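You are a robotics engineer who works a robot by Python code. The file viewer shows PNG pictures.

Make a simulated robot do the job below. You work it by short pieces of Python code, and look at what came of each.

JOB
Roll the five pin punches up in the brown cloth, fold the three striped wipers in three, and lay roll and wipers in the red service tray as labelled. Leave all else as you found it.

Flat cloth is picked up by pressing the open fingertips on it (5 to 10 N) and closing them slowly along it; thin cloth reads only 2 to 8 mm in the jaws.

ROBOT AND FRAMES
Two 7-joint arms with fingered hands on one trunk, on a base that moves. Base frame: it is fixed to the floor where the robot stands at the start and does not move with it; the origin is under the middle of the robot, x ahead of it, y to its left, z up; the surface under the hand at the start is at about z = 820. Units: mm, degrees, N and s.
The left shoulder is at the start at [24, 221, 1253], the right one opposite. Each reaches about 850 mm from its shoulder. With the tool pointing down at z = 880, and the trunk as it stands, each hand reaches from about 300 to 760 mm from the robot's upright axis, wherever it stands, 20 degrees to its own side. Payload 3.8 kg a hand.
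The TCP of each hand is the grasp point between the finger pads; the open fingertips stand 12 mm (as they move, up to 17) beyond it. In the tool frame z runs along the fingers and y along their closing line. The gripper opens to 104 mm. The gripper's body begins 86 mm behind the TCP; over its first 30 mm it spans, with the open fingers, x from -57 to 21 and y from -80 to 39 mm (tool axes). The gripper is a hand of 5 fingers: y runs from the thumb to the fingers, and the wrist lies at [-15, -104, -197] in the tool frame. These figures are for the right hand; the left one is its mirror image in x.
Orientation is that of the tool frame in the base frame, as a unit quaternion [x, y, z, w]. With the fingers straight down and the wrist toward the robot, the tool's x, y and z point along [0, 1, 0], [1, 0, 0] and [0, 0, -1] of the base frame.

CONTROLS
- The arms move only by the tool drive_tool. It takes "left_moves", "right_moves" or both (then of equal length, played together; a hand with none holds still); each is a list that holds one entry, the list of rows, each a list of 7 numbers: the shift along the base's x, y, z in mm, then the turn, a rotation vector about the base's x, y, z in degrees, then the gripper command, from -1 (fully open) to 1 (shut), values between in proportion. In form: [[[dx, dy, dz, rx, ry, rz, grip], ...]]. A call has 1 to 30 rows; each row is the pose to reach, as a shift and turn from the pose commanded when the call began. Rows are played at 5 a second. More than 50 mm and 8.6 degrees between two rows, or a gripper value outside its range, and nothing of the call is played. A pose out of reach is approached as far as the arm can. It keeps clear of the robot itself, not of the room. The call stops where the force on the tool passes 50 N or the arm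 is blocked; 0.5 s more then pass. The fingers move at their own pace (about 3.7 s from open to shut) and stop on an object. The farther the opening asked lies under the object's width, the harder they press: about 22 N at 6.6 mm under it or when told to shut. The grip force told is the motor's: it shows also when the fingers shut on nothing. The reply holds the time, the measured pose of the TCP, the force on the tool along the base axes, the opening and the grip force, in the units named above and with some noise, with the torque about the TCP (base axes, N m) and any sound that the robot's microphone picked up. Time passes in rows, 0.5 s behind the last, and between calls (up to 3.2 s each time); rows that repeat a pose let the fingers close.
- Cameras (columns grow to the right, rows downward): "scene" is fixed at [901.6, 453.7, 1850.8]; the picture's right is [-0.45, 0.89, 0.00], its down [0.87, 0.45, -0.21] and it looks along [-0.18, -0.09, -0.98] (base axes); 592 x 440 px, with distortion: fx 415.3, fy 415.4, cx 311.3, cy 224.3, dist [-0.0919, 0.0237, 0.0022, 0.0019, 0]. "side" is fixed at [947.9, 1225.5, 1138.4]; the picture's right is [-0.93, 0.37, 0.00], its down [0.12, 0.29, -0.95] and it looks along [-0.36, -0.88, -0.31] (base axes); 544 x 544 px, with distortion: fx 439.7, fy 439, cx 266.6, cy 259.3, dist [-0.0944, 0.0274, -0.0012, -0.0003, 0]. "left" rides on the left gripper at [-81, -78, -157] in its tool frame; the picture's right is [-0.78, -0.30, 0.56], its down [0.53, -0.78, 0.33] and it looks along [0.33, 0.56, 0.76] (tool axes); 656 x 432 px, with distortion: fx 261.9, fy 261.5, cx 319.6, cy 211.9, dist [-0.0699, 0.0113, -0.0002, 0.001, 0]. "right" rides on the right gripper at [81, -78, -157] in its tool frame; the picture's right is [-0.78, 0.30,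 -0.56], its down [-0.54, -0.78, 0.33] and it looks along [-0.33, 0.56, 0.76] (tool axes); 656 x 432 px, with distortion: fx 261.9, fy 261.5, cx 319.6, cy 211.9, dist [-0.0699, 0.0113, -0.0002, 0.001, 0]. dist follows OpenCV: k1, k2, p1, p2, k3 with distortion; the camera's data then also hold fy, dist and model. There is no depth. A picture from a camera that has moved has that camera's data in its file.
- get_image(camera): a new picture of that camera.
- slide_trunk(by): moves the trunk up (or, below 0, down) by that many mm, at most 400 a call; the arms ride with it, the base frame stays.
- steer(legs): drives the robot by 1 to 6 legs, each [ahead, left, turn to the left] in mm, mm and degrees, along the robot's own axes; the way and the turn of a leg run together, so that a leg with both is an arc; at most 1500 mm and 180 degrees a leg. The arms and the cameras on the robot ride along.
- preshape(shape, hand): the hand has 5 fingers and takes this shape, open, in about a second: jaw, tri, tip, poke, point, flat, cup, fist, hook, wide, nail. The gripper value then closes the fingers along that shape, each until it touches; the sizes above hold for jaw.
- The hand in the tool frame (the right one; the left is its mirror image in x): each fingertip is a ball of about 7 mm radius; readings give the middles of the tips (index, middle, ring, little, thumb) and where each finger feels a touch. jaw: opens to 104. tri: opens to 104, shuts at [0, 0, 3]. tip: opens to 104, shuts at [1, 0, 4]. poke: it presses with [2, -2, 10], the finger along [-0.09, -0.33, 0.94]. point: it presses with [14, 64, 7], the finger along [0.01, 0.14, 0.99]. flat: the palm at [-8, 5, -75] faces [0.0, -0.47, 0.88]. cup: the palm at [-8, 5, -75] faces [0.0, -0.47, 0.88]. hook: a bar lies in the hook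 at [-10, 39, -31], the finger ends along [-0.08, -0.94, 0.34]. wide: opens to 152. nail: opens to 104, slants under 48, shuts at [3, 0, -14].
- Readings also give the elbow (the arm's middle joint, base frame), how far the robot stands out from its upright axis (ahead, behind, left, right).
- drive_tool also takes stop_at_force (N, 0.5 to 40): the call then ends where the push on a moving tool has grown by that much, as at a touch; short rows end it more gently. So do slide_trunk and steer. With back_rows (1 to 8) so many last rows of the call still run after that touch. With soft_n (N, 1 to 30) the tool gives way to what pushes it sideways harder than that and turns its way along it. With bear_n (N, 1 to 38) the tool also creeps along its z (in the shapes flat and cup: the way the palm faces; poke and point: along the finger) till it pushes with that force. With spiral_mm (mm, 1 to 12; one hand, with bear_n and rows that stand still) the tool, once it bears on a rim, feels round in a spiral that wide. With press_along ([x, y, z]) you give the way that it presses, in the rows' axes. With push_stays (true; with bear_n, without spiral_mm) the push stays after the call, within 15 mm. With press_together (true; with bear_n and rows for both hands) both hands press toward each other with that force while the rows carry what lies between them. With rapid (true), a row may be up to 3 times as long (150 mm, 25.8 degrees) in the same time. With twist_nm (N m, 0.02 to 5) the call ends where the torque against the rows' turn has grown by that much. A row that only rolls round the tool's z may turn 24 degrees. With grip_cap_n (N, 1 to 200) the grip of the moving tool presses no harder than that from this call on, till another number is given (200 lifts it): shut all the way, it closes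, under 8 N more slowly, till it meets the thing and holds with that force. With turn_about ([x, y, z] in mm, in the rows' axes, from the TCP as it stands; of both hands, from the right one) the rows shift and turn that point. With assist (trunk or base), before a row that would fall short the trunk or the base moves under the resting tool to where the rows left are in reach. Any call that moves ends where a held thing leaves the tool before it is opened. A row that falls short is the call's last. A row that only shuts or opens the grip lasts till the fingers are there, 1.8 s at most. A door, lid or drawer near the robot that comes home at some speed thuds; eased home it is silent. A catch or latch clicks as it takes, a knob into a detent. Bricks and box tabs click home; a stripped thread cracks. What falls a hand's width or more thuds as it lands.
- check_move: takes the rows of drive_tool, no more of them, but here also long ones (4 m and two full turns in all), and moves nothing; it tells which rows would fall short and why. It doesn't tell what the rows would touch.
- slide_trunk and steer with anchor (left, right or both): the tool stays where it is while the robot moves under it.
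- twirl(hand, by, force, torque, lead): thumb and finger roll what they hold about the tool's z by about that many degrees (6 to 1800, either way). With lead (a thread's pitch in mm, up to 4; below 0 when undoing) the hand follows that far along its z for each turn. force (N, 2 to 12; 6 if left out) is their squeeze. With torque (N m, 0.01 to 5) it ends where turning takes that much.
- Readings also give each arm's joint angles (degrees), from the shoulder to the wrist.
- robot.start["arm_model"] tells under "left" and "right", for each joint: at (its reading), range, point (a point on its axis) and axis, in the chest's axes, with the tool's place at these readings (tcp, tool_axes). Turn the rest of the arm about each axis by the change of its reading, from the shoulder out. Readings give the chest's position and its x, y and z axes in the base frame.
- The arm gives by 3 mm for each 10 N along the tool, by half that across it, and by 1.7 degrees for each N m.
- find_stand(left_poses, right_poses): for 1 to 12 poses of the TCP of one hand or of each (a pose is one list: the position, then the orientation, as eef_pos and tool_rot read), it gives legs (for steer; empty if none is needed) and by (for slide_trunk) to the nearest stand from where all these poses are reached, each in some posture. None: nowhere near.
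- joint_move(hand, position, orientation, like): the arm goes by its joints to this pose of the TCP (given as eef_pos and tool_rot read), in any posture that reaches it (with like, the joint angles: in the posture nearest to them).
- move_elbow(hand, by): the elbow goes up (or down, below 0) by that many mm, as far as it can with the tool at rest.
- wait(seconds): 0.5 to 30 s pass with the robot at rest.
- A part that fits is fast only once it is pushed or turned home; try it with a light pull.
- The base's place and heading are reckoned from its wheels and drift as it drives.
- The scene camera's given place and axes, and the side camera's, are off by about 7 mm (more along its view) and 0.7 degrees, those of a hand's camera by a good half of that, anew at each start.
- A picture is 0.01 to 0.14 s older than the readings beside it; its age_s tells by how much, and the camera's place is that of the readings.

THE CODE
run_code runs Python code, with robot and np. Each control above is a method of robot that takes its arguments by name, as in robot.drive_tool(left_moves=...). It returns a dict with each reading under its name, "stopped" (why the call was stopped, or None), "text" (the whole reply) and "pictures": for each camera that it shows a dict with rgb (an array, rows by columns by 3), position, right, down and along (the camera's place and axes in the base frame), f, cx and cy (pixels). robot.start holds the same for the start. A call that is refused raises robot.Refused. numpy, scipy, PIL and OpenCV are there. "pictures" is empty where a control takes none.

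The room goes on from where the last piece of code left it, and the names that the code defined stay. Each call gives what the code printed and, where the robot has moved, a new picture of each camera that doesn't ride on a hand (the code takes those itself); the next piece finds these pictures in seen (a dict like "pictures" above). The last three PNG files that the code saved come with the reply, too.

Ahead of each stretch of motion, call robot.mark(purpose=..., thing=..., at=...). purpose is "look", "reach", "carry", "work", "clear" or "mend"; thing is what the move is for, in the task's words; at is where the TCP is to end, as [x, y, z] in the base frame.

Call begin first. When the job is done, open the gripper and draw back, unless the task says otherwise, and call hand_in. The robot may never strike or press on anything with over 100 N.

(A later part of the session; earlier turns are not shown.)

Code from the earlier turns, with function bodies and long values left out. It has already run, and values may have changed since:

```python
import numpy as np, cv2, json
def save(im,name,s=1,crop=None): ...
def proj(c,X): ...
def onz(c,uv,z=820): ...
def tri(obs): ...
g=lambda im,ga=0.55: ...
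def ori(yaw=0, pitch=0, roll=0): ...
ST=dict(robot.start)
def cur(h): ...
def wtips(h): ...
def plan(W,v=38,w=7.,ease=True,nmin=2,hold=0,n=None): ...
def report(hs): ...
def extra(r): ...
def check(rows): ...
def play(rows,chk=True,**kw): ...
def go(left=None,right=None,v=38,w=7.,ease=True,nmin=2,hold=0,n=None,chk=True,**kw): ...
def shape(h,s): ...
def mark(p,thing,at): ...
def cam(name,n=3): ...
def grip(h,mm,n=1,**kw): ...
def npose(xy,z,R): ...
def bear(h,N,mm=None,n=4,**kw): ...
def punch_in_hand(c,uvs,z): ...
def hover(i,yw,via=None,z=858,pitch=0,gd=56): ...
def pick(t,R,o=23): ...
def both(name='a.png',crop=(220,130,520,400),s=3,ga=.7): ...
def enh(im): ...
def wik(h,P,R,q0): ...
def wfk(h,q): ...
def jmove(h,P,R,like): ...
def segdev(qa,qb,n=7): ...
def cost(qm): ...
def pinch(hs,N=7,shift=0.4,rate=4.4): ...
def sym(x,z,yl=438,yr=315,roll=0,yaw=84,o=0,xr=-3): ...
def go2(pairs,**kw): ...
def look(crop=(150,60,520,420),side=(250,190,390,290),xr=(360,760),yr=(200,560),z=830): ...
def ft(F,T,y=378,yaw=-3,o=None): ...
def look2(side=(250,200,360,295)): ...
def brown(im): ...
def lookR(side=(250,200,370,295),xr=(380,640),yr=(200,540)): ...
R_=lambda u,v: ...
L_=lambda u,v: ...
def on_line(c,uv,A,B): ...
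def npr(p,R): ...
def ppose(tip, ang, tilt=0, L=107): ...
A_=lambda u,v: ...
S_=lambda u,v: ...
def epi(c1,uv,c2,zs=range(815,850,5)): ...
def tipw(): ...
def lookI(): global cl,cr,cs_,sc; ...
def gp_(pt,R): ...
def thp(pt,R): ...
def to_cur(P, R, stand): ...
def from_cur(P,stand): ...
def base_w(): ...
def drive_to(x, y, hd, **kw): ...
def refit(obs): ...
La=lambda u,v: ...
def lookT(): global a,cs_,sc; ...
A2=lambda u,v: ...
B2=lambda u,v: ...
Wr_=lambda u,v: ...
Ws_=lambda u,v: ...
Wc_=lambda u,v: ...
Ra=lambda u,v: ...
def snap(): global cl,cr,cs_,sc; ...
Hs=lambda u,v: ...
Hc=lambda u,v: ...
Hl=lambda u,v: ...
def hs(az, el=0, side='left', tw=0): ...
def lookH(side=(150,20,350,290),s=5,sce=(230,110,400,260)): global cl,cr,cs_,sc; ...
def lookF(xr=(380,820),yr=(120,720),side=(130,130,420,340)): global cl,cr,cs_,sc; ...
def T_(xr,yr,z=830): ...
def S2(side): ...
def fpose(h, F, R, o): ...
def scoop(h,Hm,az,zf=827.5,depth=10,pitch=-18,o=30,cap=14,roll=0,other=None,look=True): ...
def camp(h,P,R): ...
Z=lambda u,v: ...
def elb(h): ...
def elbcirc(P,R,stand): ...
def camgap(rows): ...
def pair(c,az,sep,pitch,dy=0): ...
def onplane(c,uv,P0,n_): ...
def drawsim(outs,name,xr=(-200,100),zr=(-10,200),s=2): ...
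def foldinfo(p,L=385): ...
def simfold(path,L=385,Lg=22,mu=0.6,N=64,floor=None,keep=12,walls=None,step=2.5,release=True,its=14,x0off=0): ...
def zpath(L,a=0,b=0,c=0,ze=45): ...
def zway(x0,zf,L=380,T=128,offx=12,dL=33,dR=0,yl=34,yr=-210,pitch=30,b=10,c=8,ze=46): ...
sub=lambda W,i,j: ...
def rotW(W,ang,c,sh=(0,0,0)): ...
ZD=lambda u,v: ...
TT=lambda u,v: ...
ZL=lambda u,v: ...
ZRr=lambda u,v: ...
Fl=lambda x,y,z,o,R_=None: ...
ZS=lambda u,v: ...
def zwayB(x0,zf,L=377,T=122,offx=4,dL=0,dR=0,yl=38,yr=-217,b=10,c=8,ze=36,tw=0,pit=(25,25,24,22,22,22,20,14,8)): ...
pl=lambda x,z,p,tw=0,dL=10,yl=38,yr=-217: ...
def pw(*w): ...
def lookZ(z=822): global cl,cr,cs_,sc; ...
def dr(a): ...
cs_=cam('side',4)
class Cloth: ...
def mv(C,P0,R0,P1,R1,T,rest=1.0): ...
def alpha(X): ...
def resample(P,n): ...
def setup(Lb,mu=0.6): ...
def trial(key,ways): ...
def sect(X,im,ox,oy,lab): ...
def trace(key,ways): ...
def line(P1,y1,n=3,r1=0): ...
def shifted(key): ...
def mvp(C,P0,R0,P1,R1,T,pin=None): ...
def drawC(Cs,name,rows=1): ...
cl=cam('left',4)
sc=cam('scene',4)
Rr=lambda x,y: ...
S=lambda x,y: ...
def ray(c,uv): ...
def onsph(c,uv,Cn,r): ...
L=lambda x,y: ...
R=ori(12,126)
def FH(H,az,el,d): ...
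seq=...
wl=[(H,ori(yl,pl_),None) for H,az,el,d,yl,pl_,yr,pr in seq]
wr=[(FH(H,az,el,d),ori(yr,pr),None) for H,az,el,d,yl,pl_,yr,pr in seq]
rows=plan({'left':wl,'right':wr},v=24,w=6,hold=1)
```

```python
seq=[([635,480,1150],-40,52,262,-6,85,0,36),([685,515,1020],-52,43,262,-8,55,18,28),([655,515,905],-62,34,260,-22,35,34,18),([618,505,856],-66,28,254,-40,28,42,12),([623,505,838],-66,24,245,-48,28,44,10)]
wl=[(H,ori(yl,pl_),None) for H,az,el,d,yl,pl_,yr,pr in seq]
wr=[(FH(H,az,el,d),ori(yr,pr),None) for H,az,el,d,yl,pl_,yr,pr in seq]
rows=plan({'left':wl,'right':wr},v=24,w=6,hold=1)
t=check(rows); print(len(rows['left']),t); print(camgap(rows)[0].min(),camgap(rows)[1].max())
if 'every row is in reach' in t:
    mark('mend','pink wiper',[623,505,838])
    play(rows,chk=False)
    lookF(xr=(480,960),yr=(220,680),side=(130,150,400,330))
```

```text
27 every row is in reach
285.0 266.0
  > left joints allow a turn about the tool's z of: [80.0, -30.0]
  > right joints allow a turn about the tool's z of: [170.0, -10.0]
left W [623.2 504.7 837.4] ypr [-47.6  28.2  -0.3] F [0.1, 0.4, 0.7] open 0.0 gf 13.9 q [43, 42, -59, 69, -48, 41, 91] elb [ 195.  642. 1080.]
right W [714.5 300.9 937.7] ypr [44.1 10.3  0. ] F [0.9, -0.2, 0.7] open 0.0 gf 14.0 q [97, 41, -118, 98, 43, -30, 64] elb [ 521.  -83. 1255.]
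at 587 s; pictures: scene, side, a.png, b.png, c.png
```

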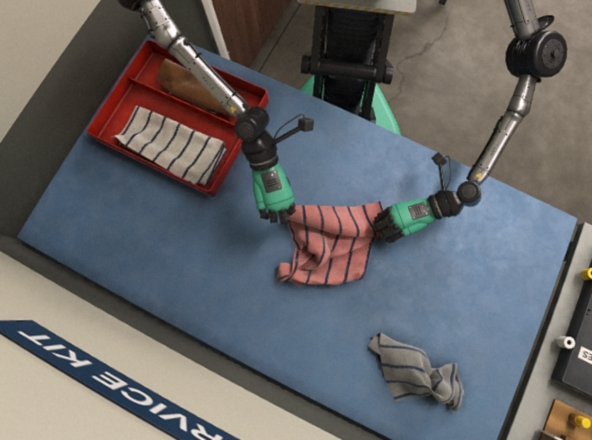

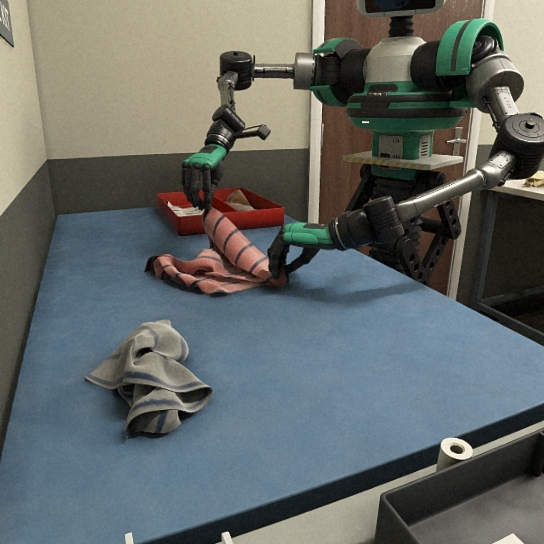

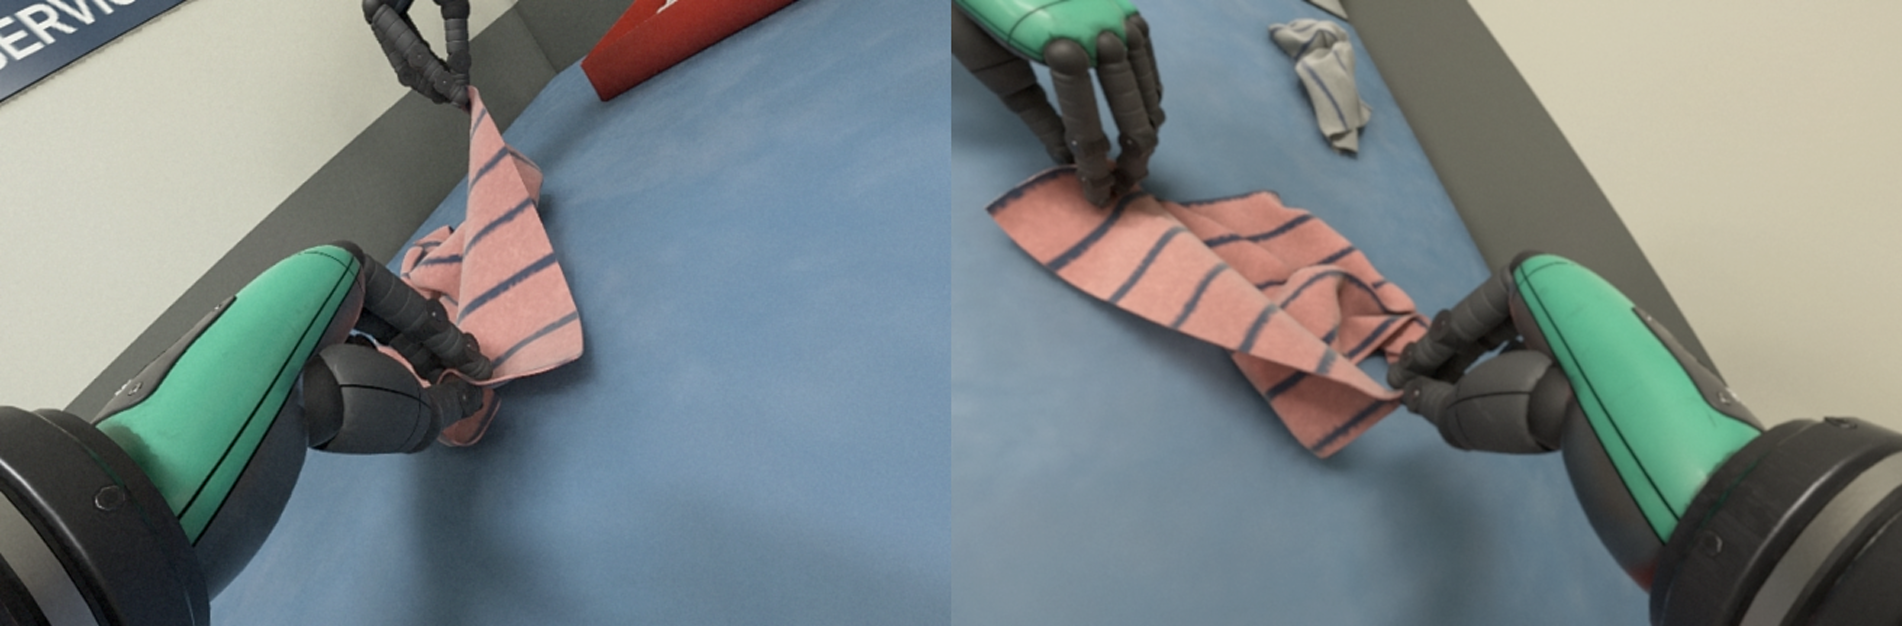

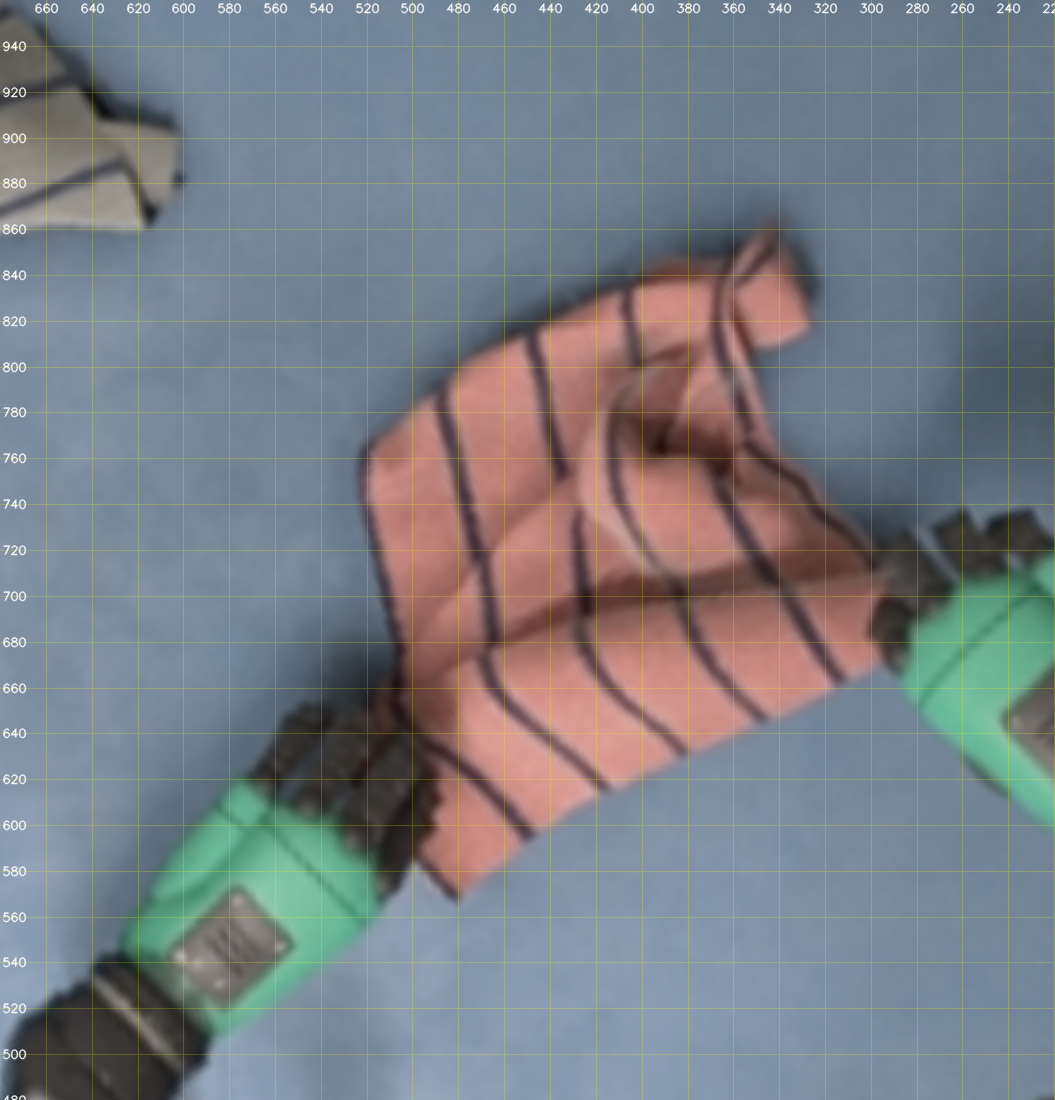

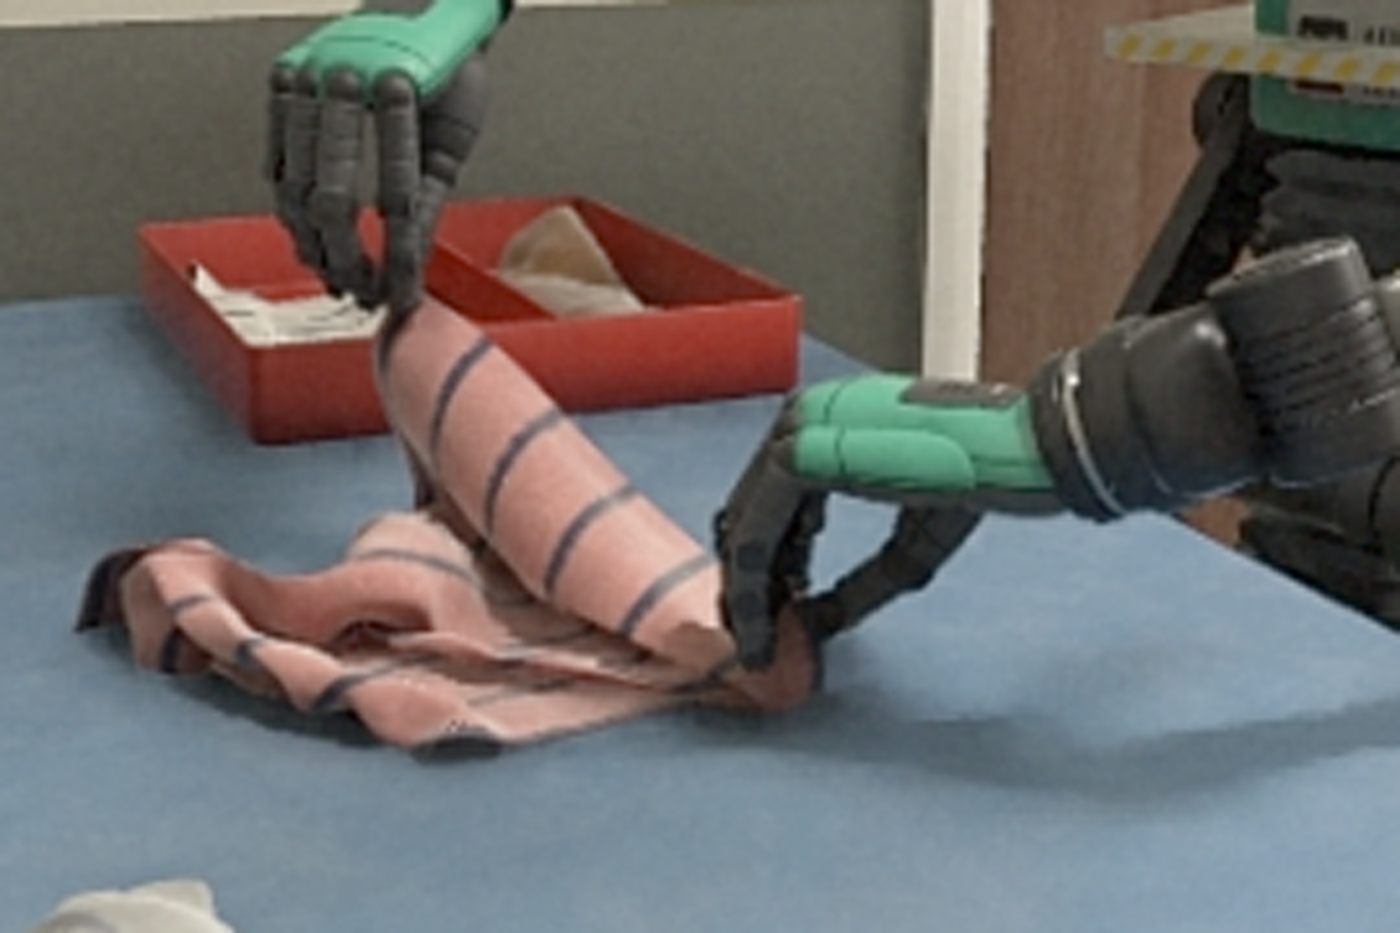

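```python
cl=cam('left',3); cr=cam('right',3)
print('N',tri([(cl,(582/1.45,356/1.45)),(cr,((987-951)/1.45,209/1.45))]))
print('s1',tri([(cl,(577/1.45,316/1.45)),(cr,((1048-951)/1.45,267/1.45))]))
print('s2',tri([(cl,(555/1.45,257/1.45)),(cr,((1113-951)/1.45,303/1.45))]))
print('N scene',[onz(sc,proj(sc,np.array([567,481,830.])),z) for z in (820,835,850)])
print('idx check',tri([(cl,proj(cl,wtips('left')[0])),(cr,((1098-951)/1.45,193/1.45))]),wtips('left')[0])
save(g(cl['rgb'],.6),'a.png',8,crop=(260,190,430,330))
save(g(cr['rgb'],.6),'b.png',8,crop=(10,70,180,220))
```

```text
N (array([568.3, 482.4, 836. ]), [array([-4. ,  0.5]), array([-2.8,  1.8])])
s1 (array([591.8, 450.6, 825. ]), [array([-1.3,  0.2]), array([-0.9,  0.7])])
s2 (array([617.4, 415.7, 837.5]), [array([-1.4,  0.3]), array([-1.1,  1. ])])
N scene [array([563.7, 481.3, 820. ]), array([568.6, 480.9, 835. ]), array([573.5, 480.4, 850. ])]
idx check (array([622.2, 495.8, 837.6]), [array([-3. ,  0.1]), array([-1.5,  1.8])]) [621.5 494.3 835.8]
at 587 s; pictures: a.png, b.png
```

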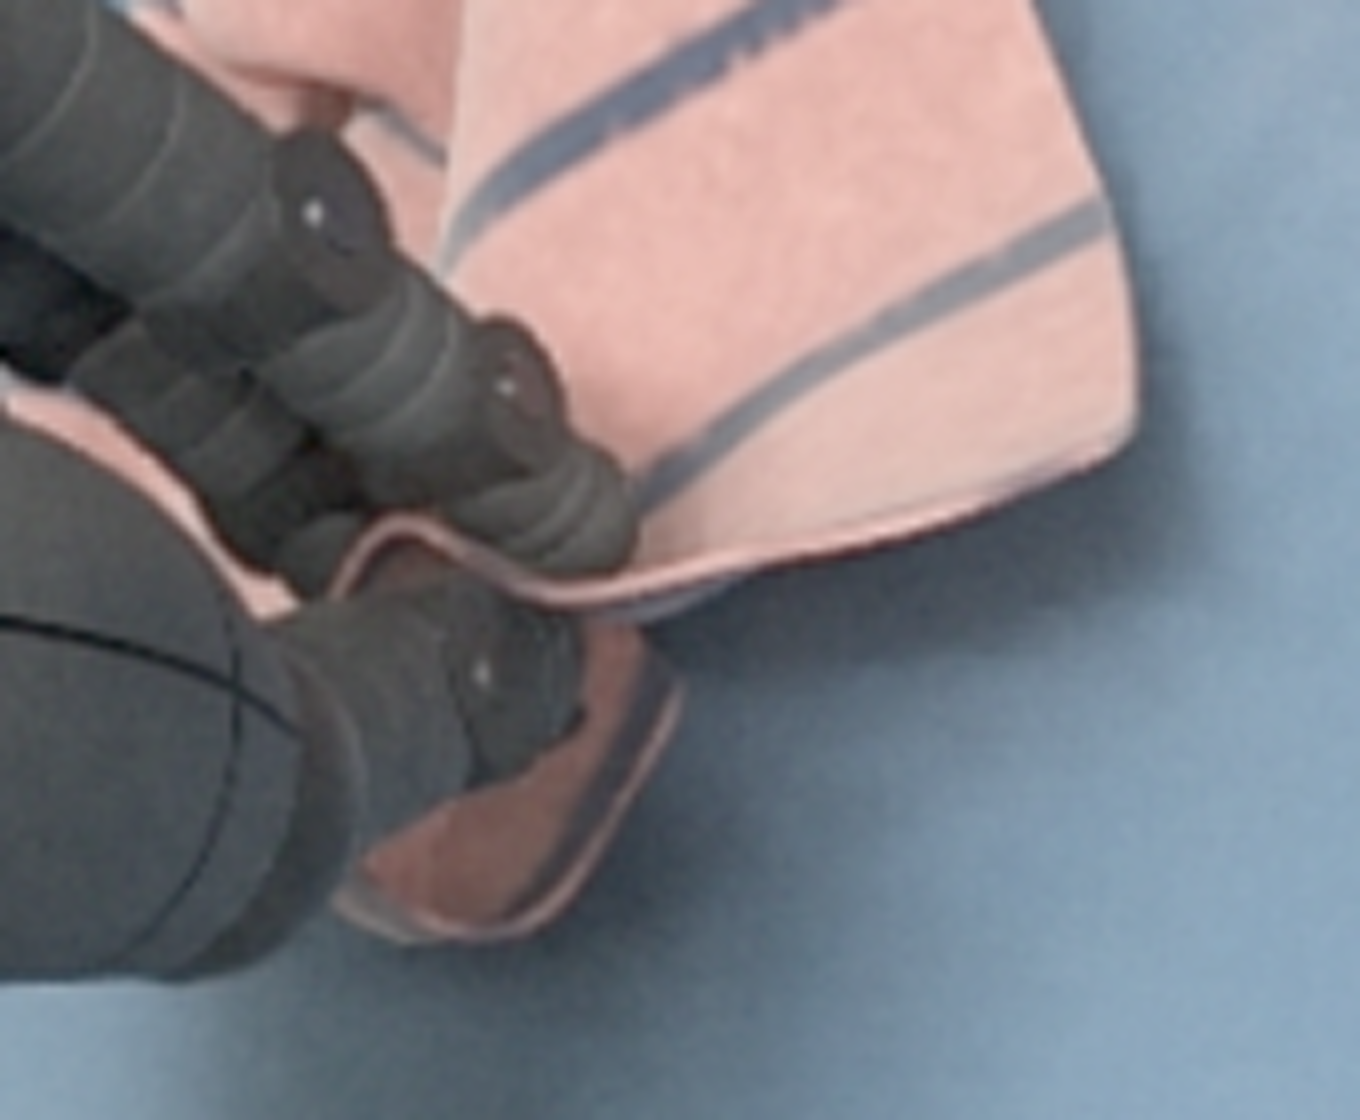

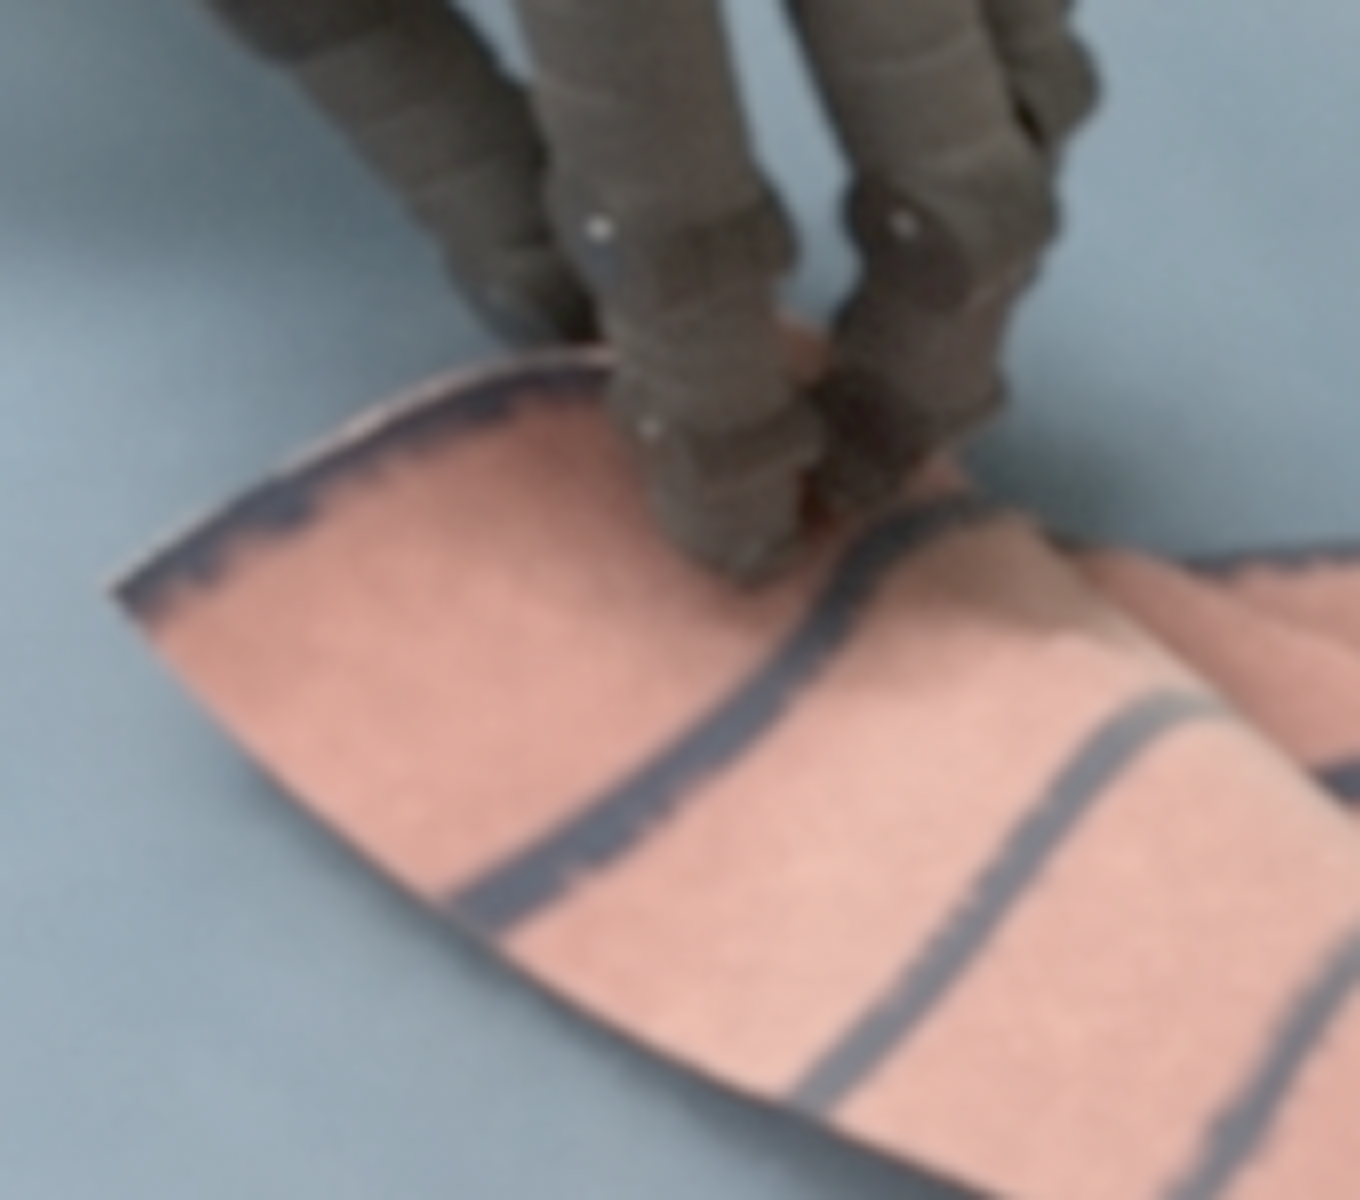

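```python
def tpose(T,R,o): return np.array(T,float)-R.apply([0,-7-o/2,3])
T0=wtips('left')[4]; print(T0)
R0=ori(-48,28); R1=ori(-40,26)
mark('work','pink wiper',[600,486,836])
go(left=[(tpose(T0+[0,0,-3],R0,16),R0,16)],n=4,ease=False,hold=1)
cl0=cam('left',1); cr0=cam('right',1)
go(left=[(tpose([T0[0]-27,T0[1]-13,826.5],R1,16),R1,16)],v=7,hold=1)
snap()
save(np.vstack([np.hstack([g(cl0['rgb'],.6)[170:340,250:440],g(cr0['rgb'],.6)[60:230,0:190]]),np.hstack([g(cl['rgb'],.6)[170:340,250:440],g(cr['rgb'],.6)[60:230,0:190]])]),'a.png',4)
```

```text
[623.1 507.2 833.1]
  > left joints allow a turn about the tool's z of: [70.0, -30.0]
left W [631.5 498.6 840. ] ypr [-48.1  27.8   0.4] F [-0.1, 0.2, 0.4] open 18.0 gf 0.1 q [44, 41, -59, 68, -51, 41, 92] elb [ 202.  639. 1078.]
  > left joints allow a turn about the tool's z of: [270.0, -20.0]
left W [605.1 486.2 836. ] ypr [-40.   26.2  -0.2] F [-0.2, 0.2, 0.8] open 18.0 gf 0.1 q [40, 48, -64, 84, -55, 25, 104] elb [ 168.  660. 1087.]
at 590 s; pictures: scene, side, a.png
```

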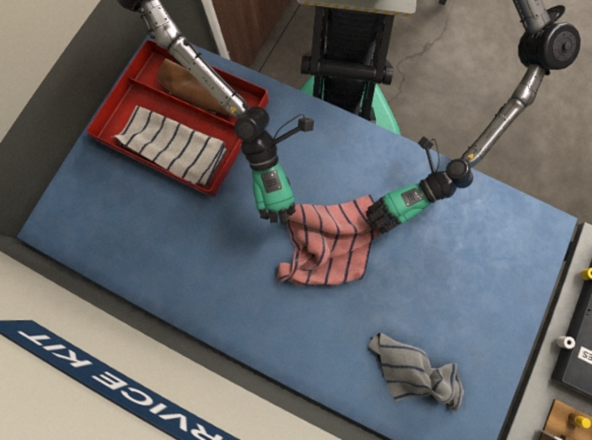

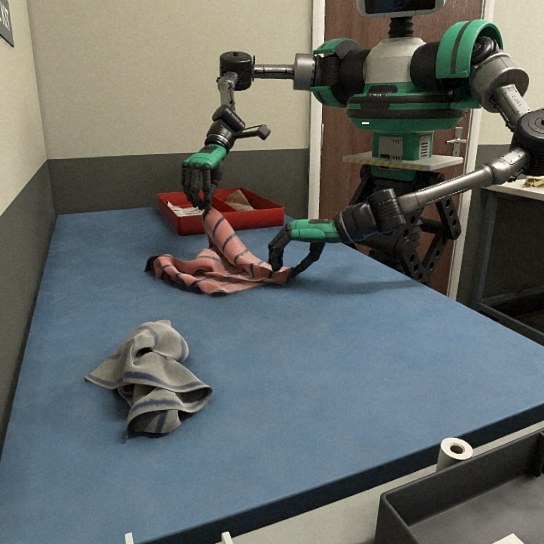

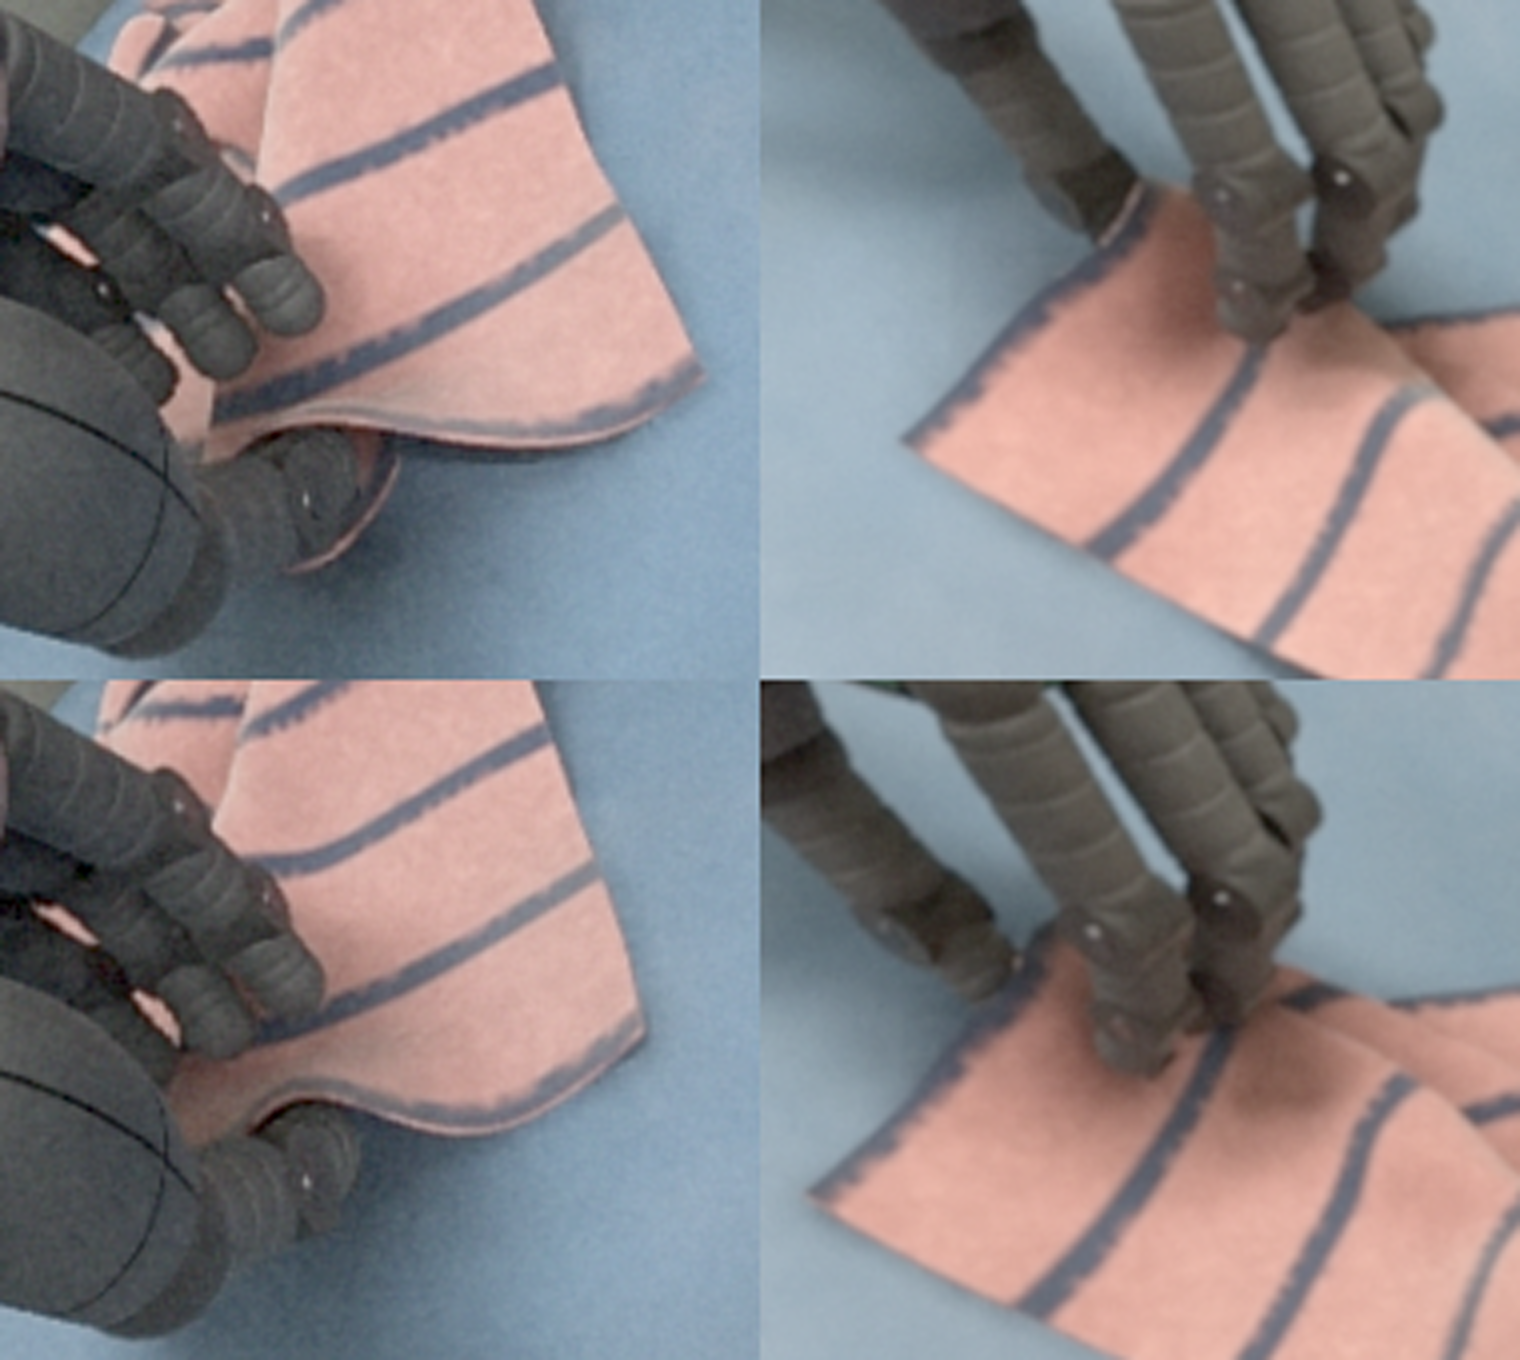

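```python
cl=cam('left',4); cr=cam('right',4); cs_=cam('side',4)
A=lambda x,y:(250+x/4-.5,170+(y-680)/4-.5); B=lambda x,y:((x-760)/4-.5,60+(y-680)/4-.5)
print('N',tri([(cl,A(647,1040)),(cr,B(806,1193))]))
print('s1',tri([(cl,A(596,873)),(cr,B(1030,1312))]))
print('hump',tri([(cl,A(305,1095)),(cr,B(1035,935))]))
print(wtips('left'))
save(g(cs_['rgb'],.6),'a.png',14,crop=(240,235,340,305))
save(g(cl['rgb'],.6),'b.png',9,crop=(290,190,440,320))
```

```text
N (array([557. , 455. , 816.5]), [array([-1.9,  0.3]), array([-1.3,  1.1])])
s1 (array([588.1, 423.6, 815.6]), [array([-1.2,  0.2]), array([-0.9,  0.9])])
hump (array([595.9, 495.4, 842.2]), [array([-10.7,   0.5]), array([-4.6,  7. ])])
[[613.  472.  838.8]
 [623.8 485.3 839.2]
 [633.  497.6 843.1]
 [641.  512.4 854.3]
 [594.8 494.7 827. ]]
at 590 s; pictures: a.png, b.png
```

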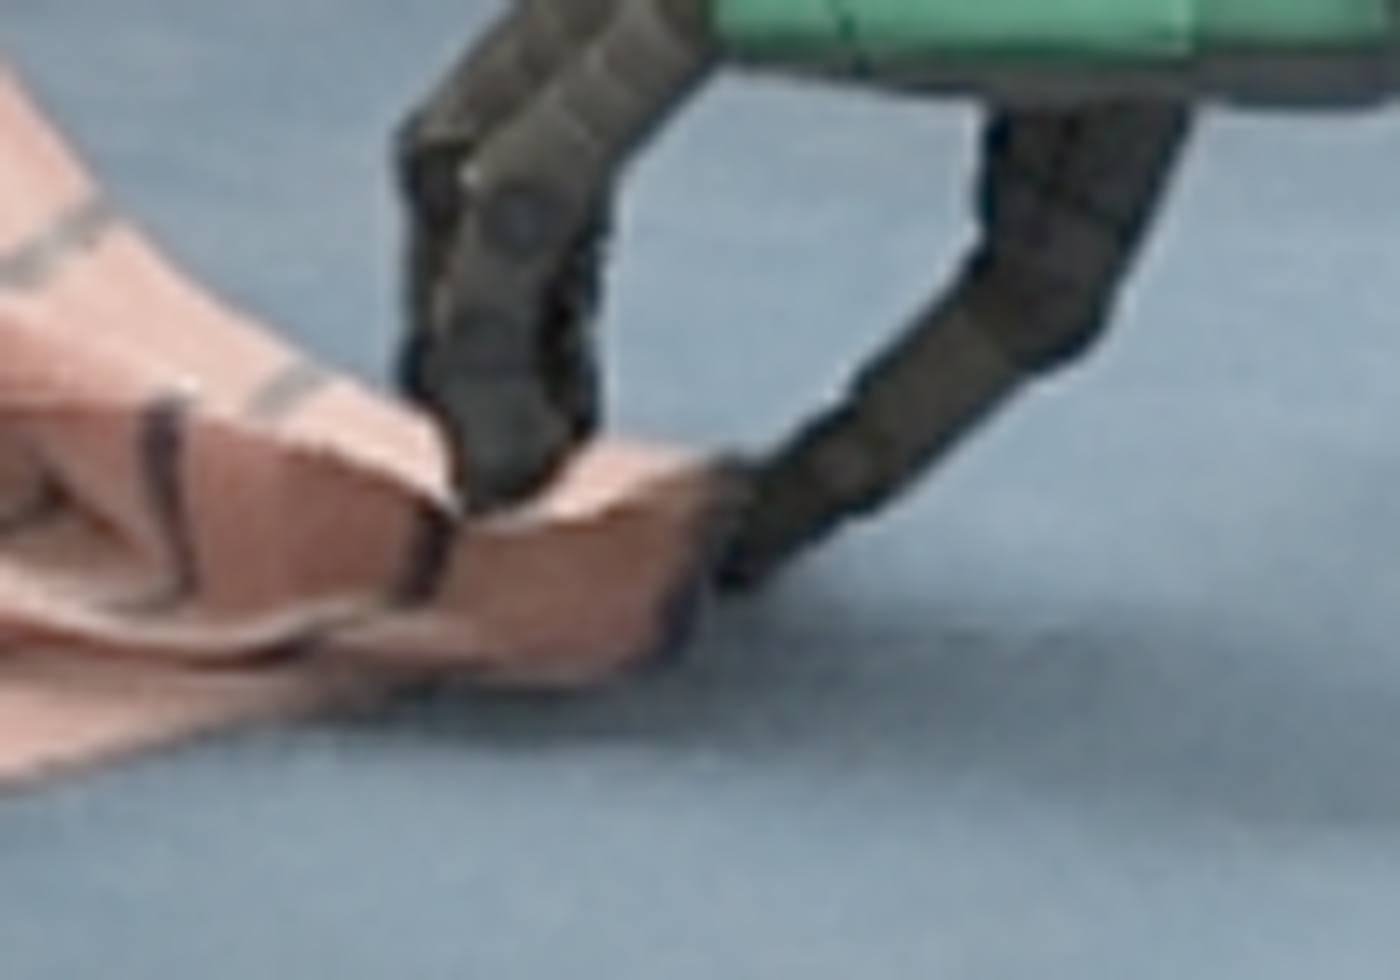

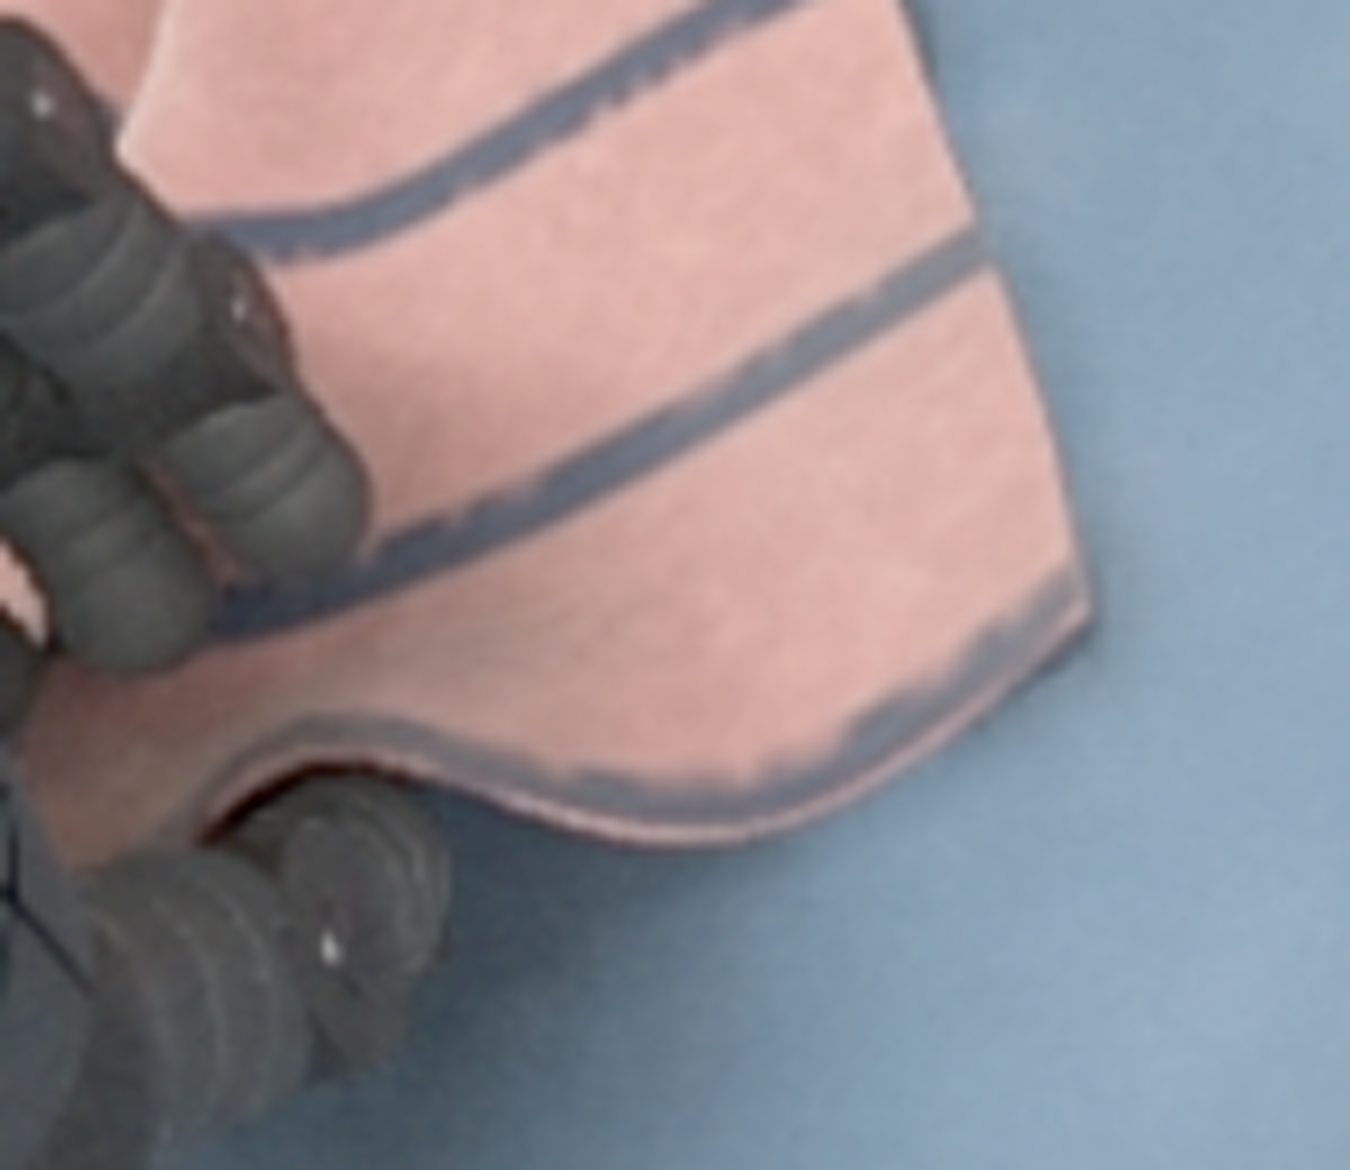

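```python
mark('reach','pink wiper',[548,425,850])
P0,R0=cur('right')
wl=[([594,497,850],ori(-36,26),24),([560,480,880],ori(-5,22),24),([538,440,872],ori(25,20),24),([535,420,856],ori(42,18),24)]
wr=[(P0+[0,0,2],R0,None),(P0+[-10,8,25],R0,None),([665,342,1005],R0,None),([632,372,1042],R0,None)]
rows=plan({'left':wl,'right':wr},v=14,w=6.5,hold=2)
print(camgap(rows)[0].min()); play(rows)
lookF(xr=(480,860),yr=(240,620),side=(190,140,380,310))
```

```text
171.0
  > left_mean force: [0.3, 0.11, 0.47]
  > right_mean force: [1.05, 0.05, 0.43]
  > left joints allow a turn about the tool's z of: [100.0, -60.0]
  > right joints allow a turn about the tool's z of: [130.0, -20.0]
left W [534.8 419.7 855.9] ypr [42.1 17.6  0.2] F [0.6, 0.0, 0.3] open 25.9 gf 0.1 q [70, 27, -110, 111, 11, -100, 121] elb [ 298.  607. 1133.]
right W [ 632.   372.1 1042. ] ypr [44.1 10.   0. ] F [1.1, 0.0, 0.3] open 0.0 gf 13.6 q [109, 35, -112, 111, 52, -47, 70] elb [ 523.  -51. 1307.]
at 595 s; pictures: scene, side, a.png, b.png, c.png
```

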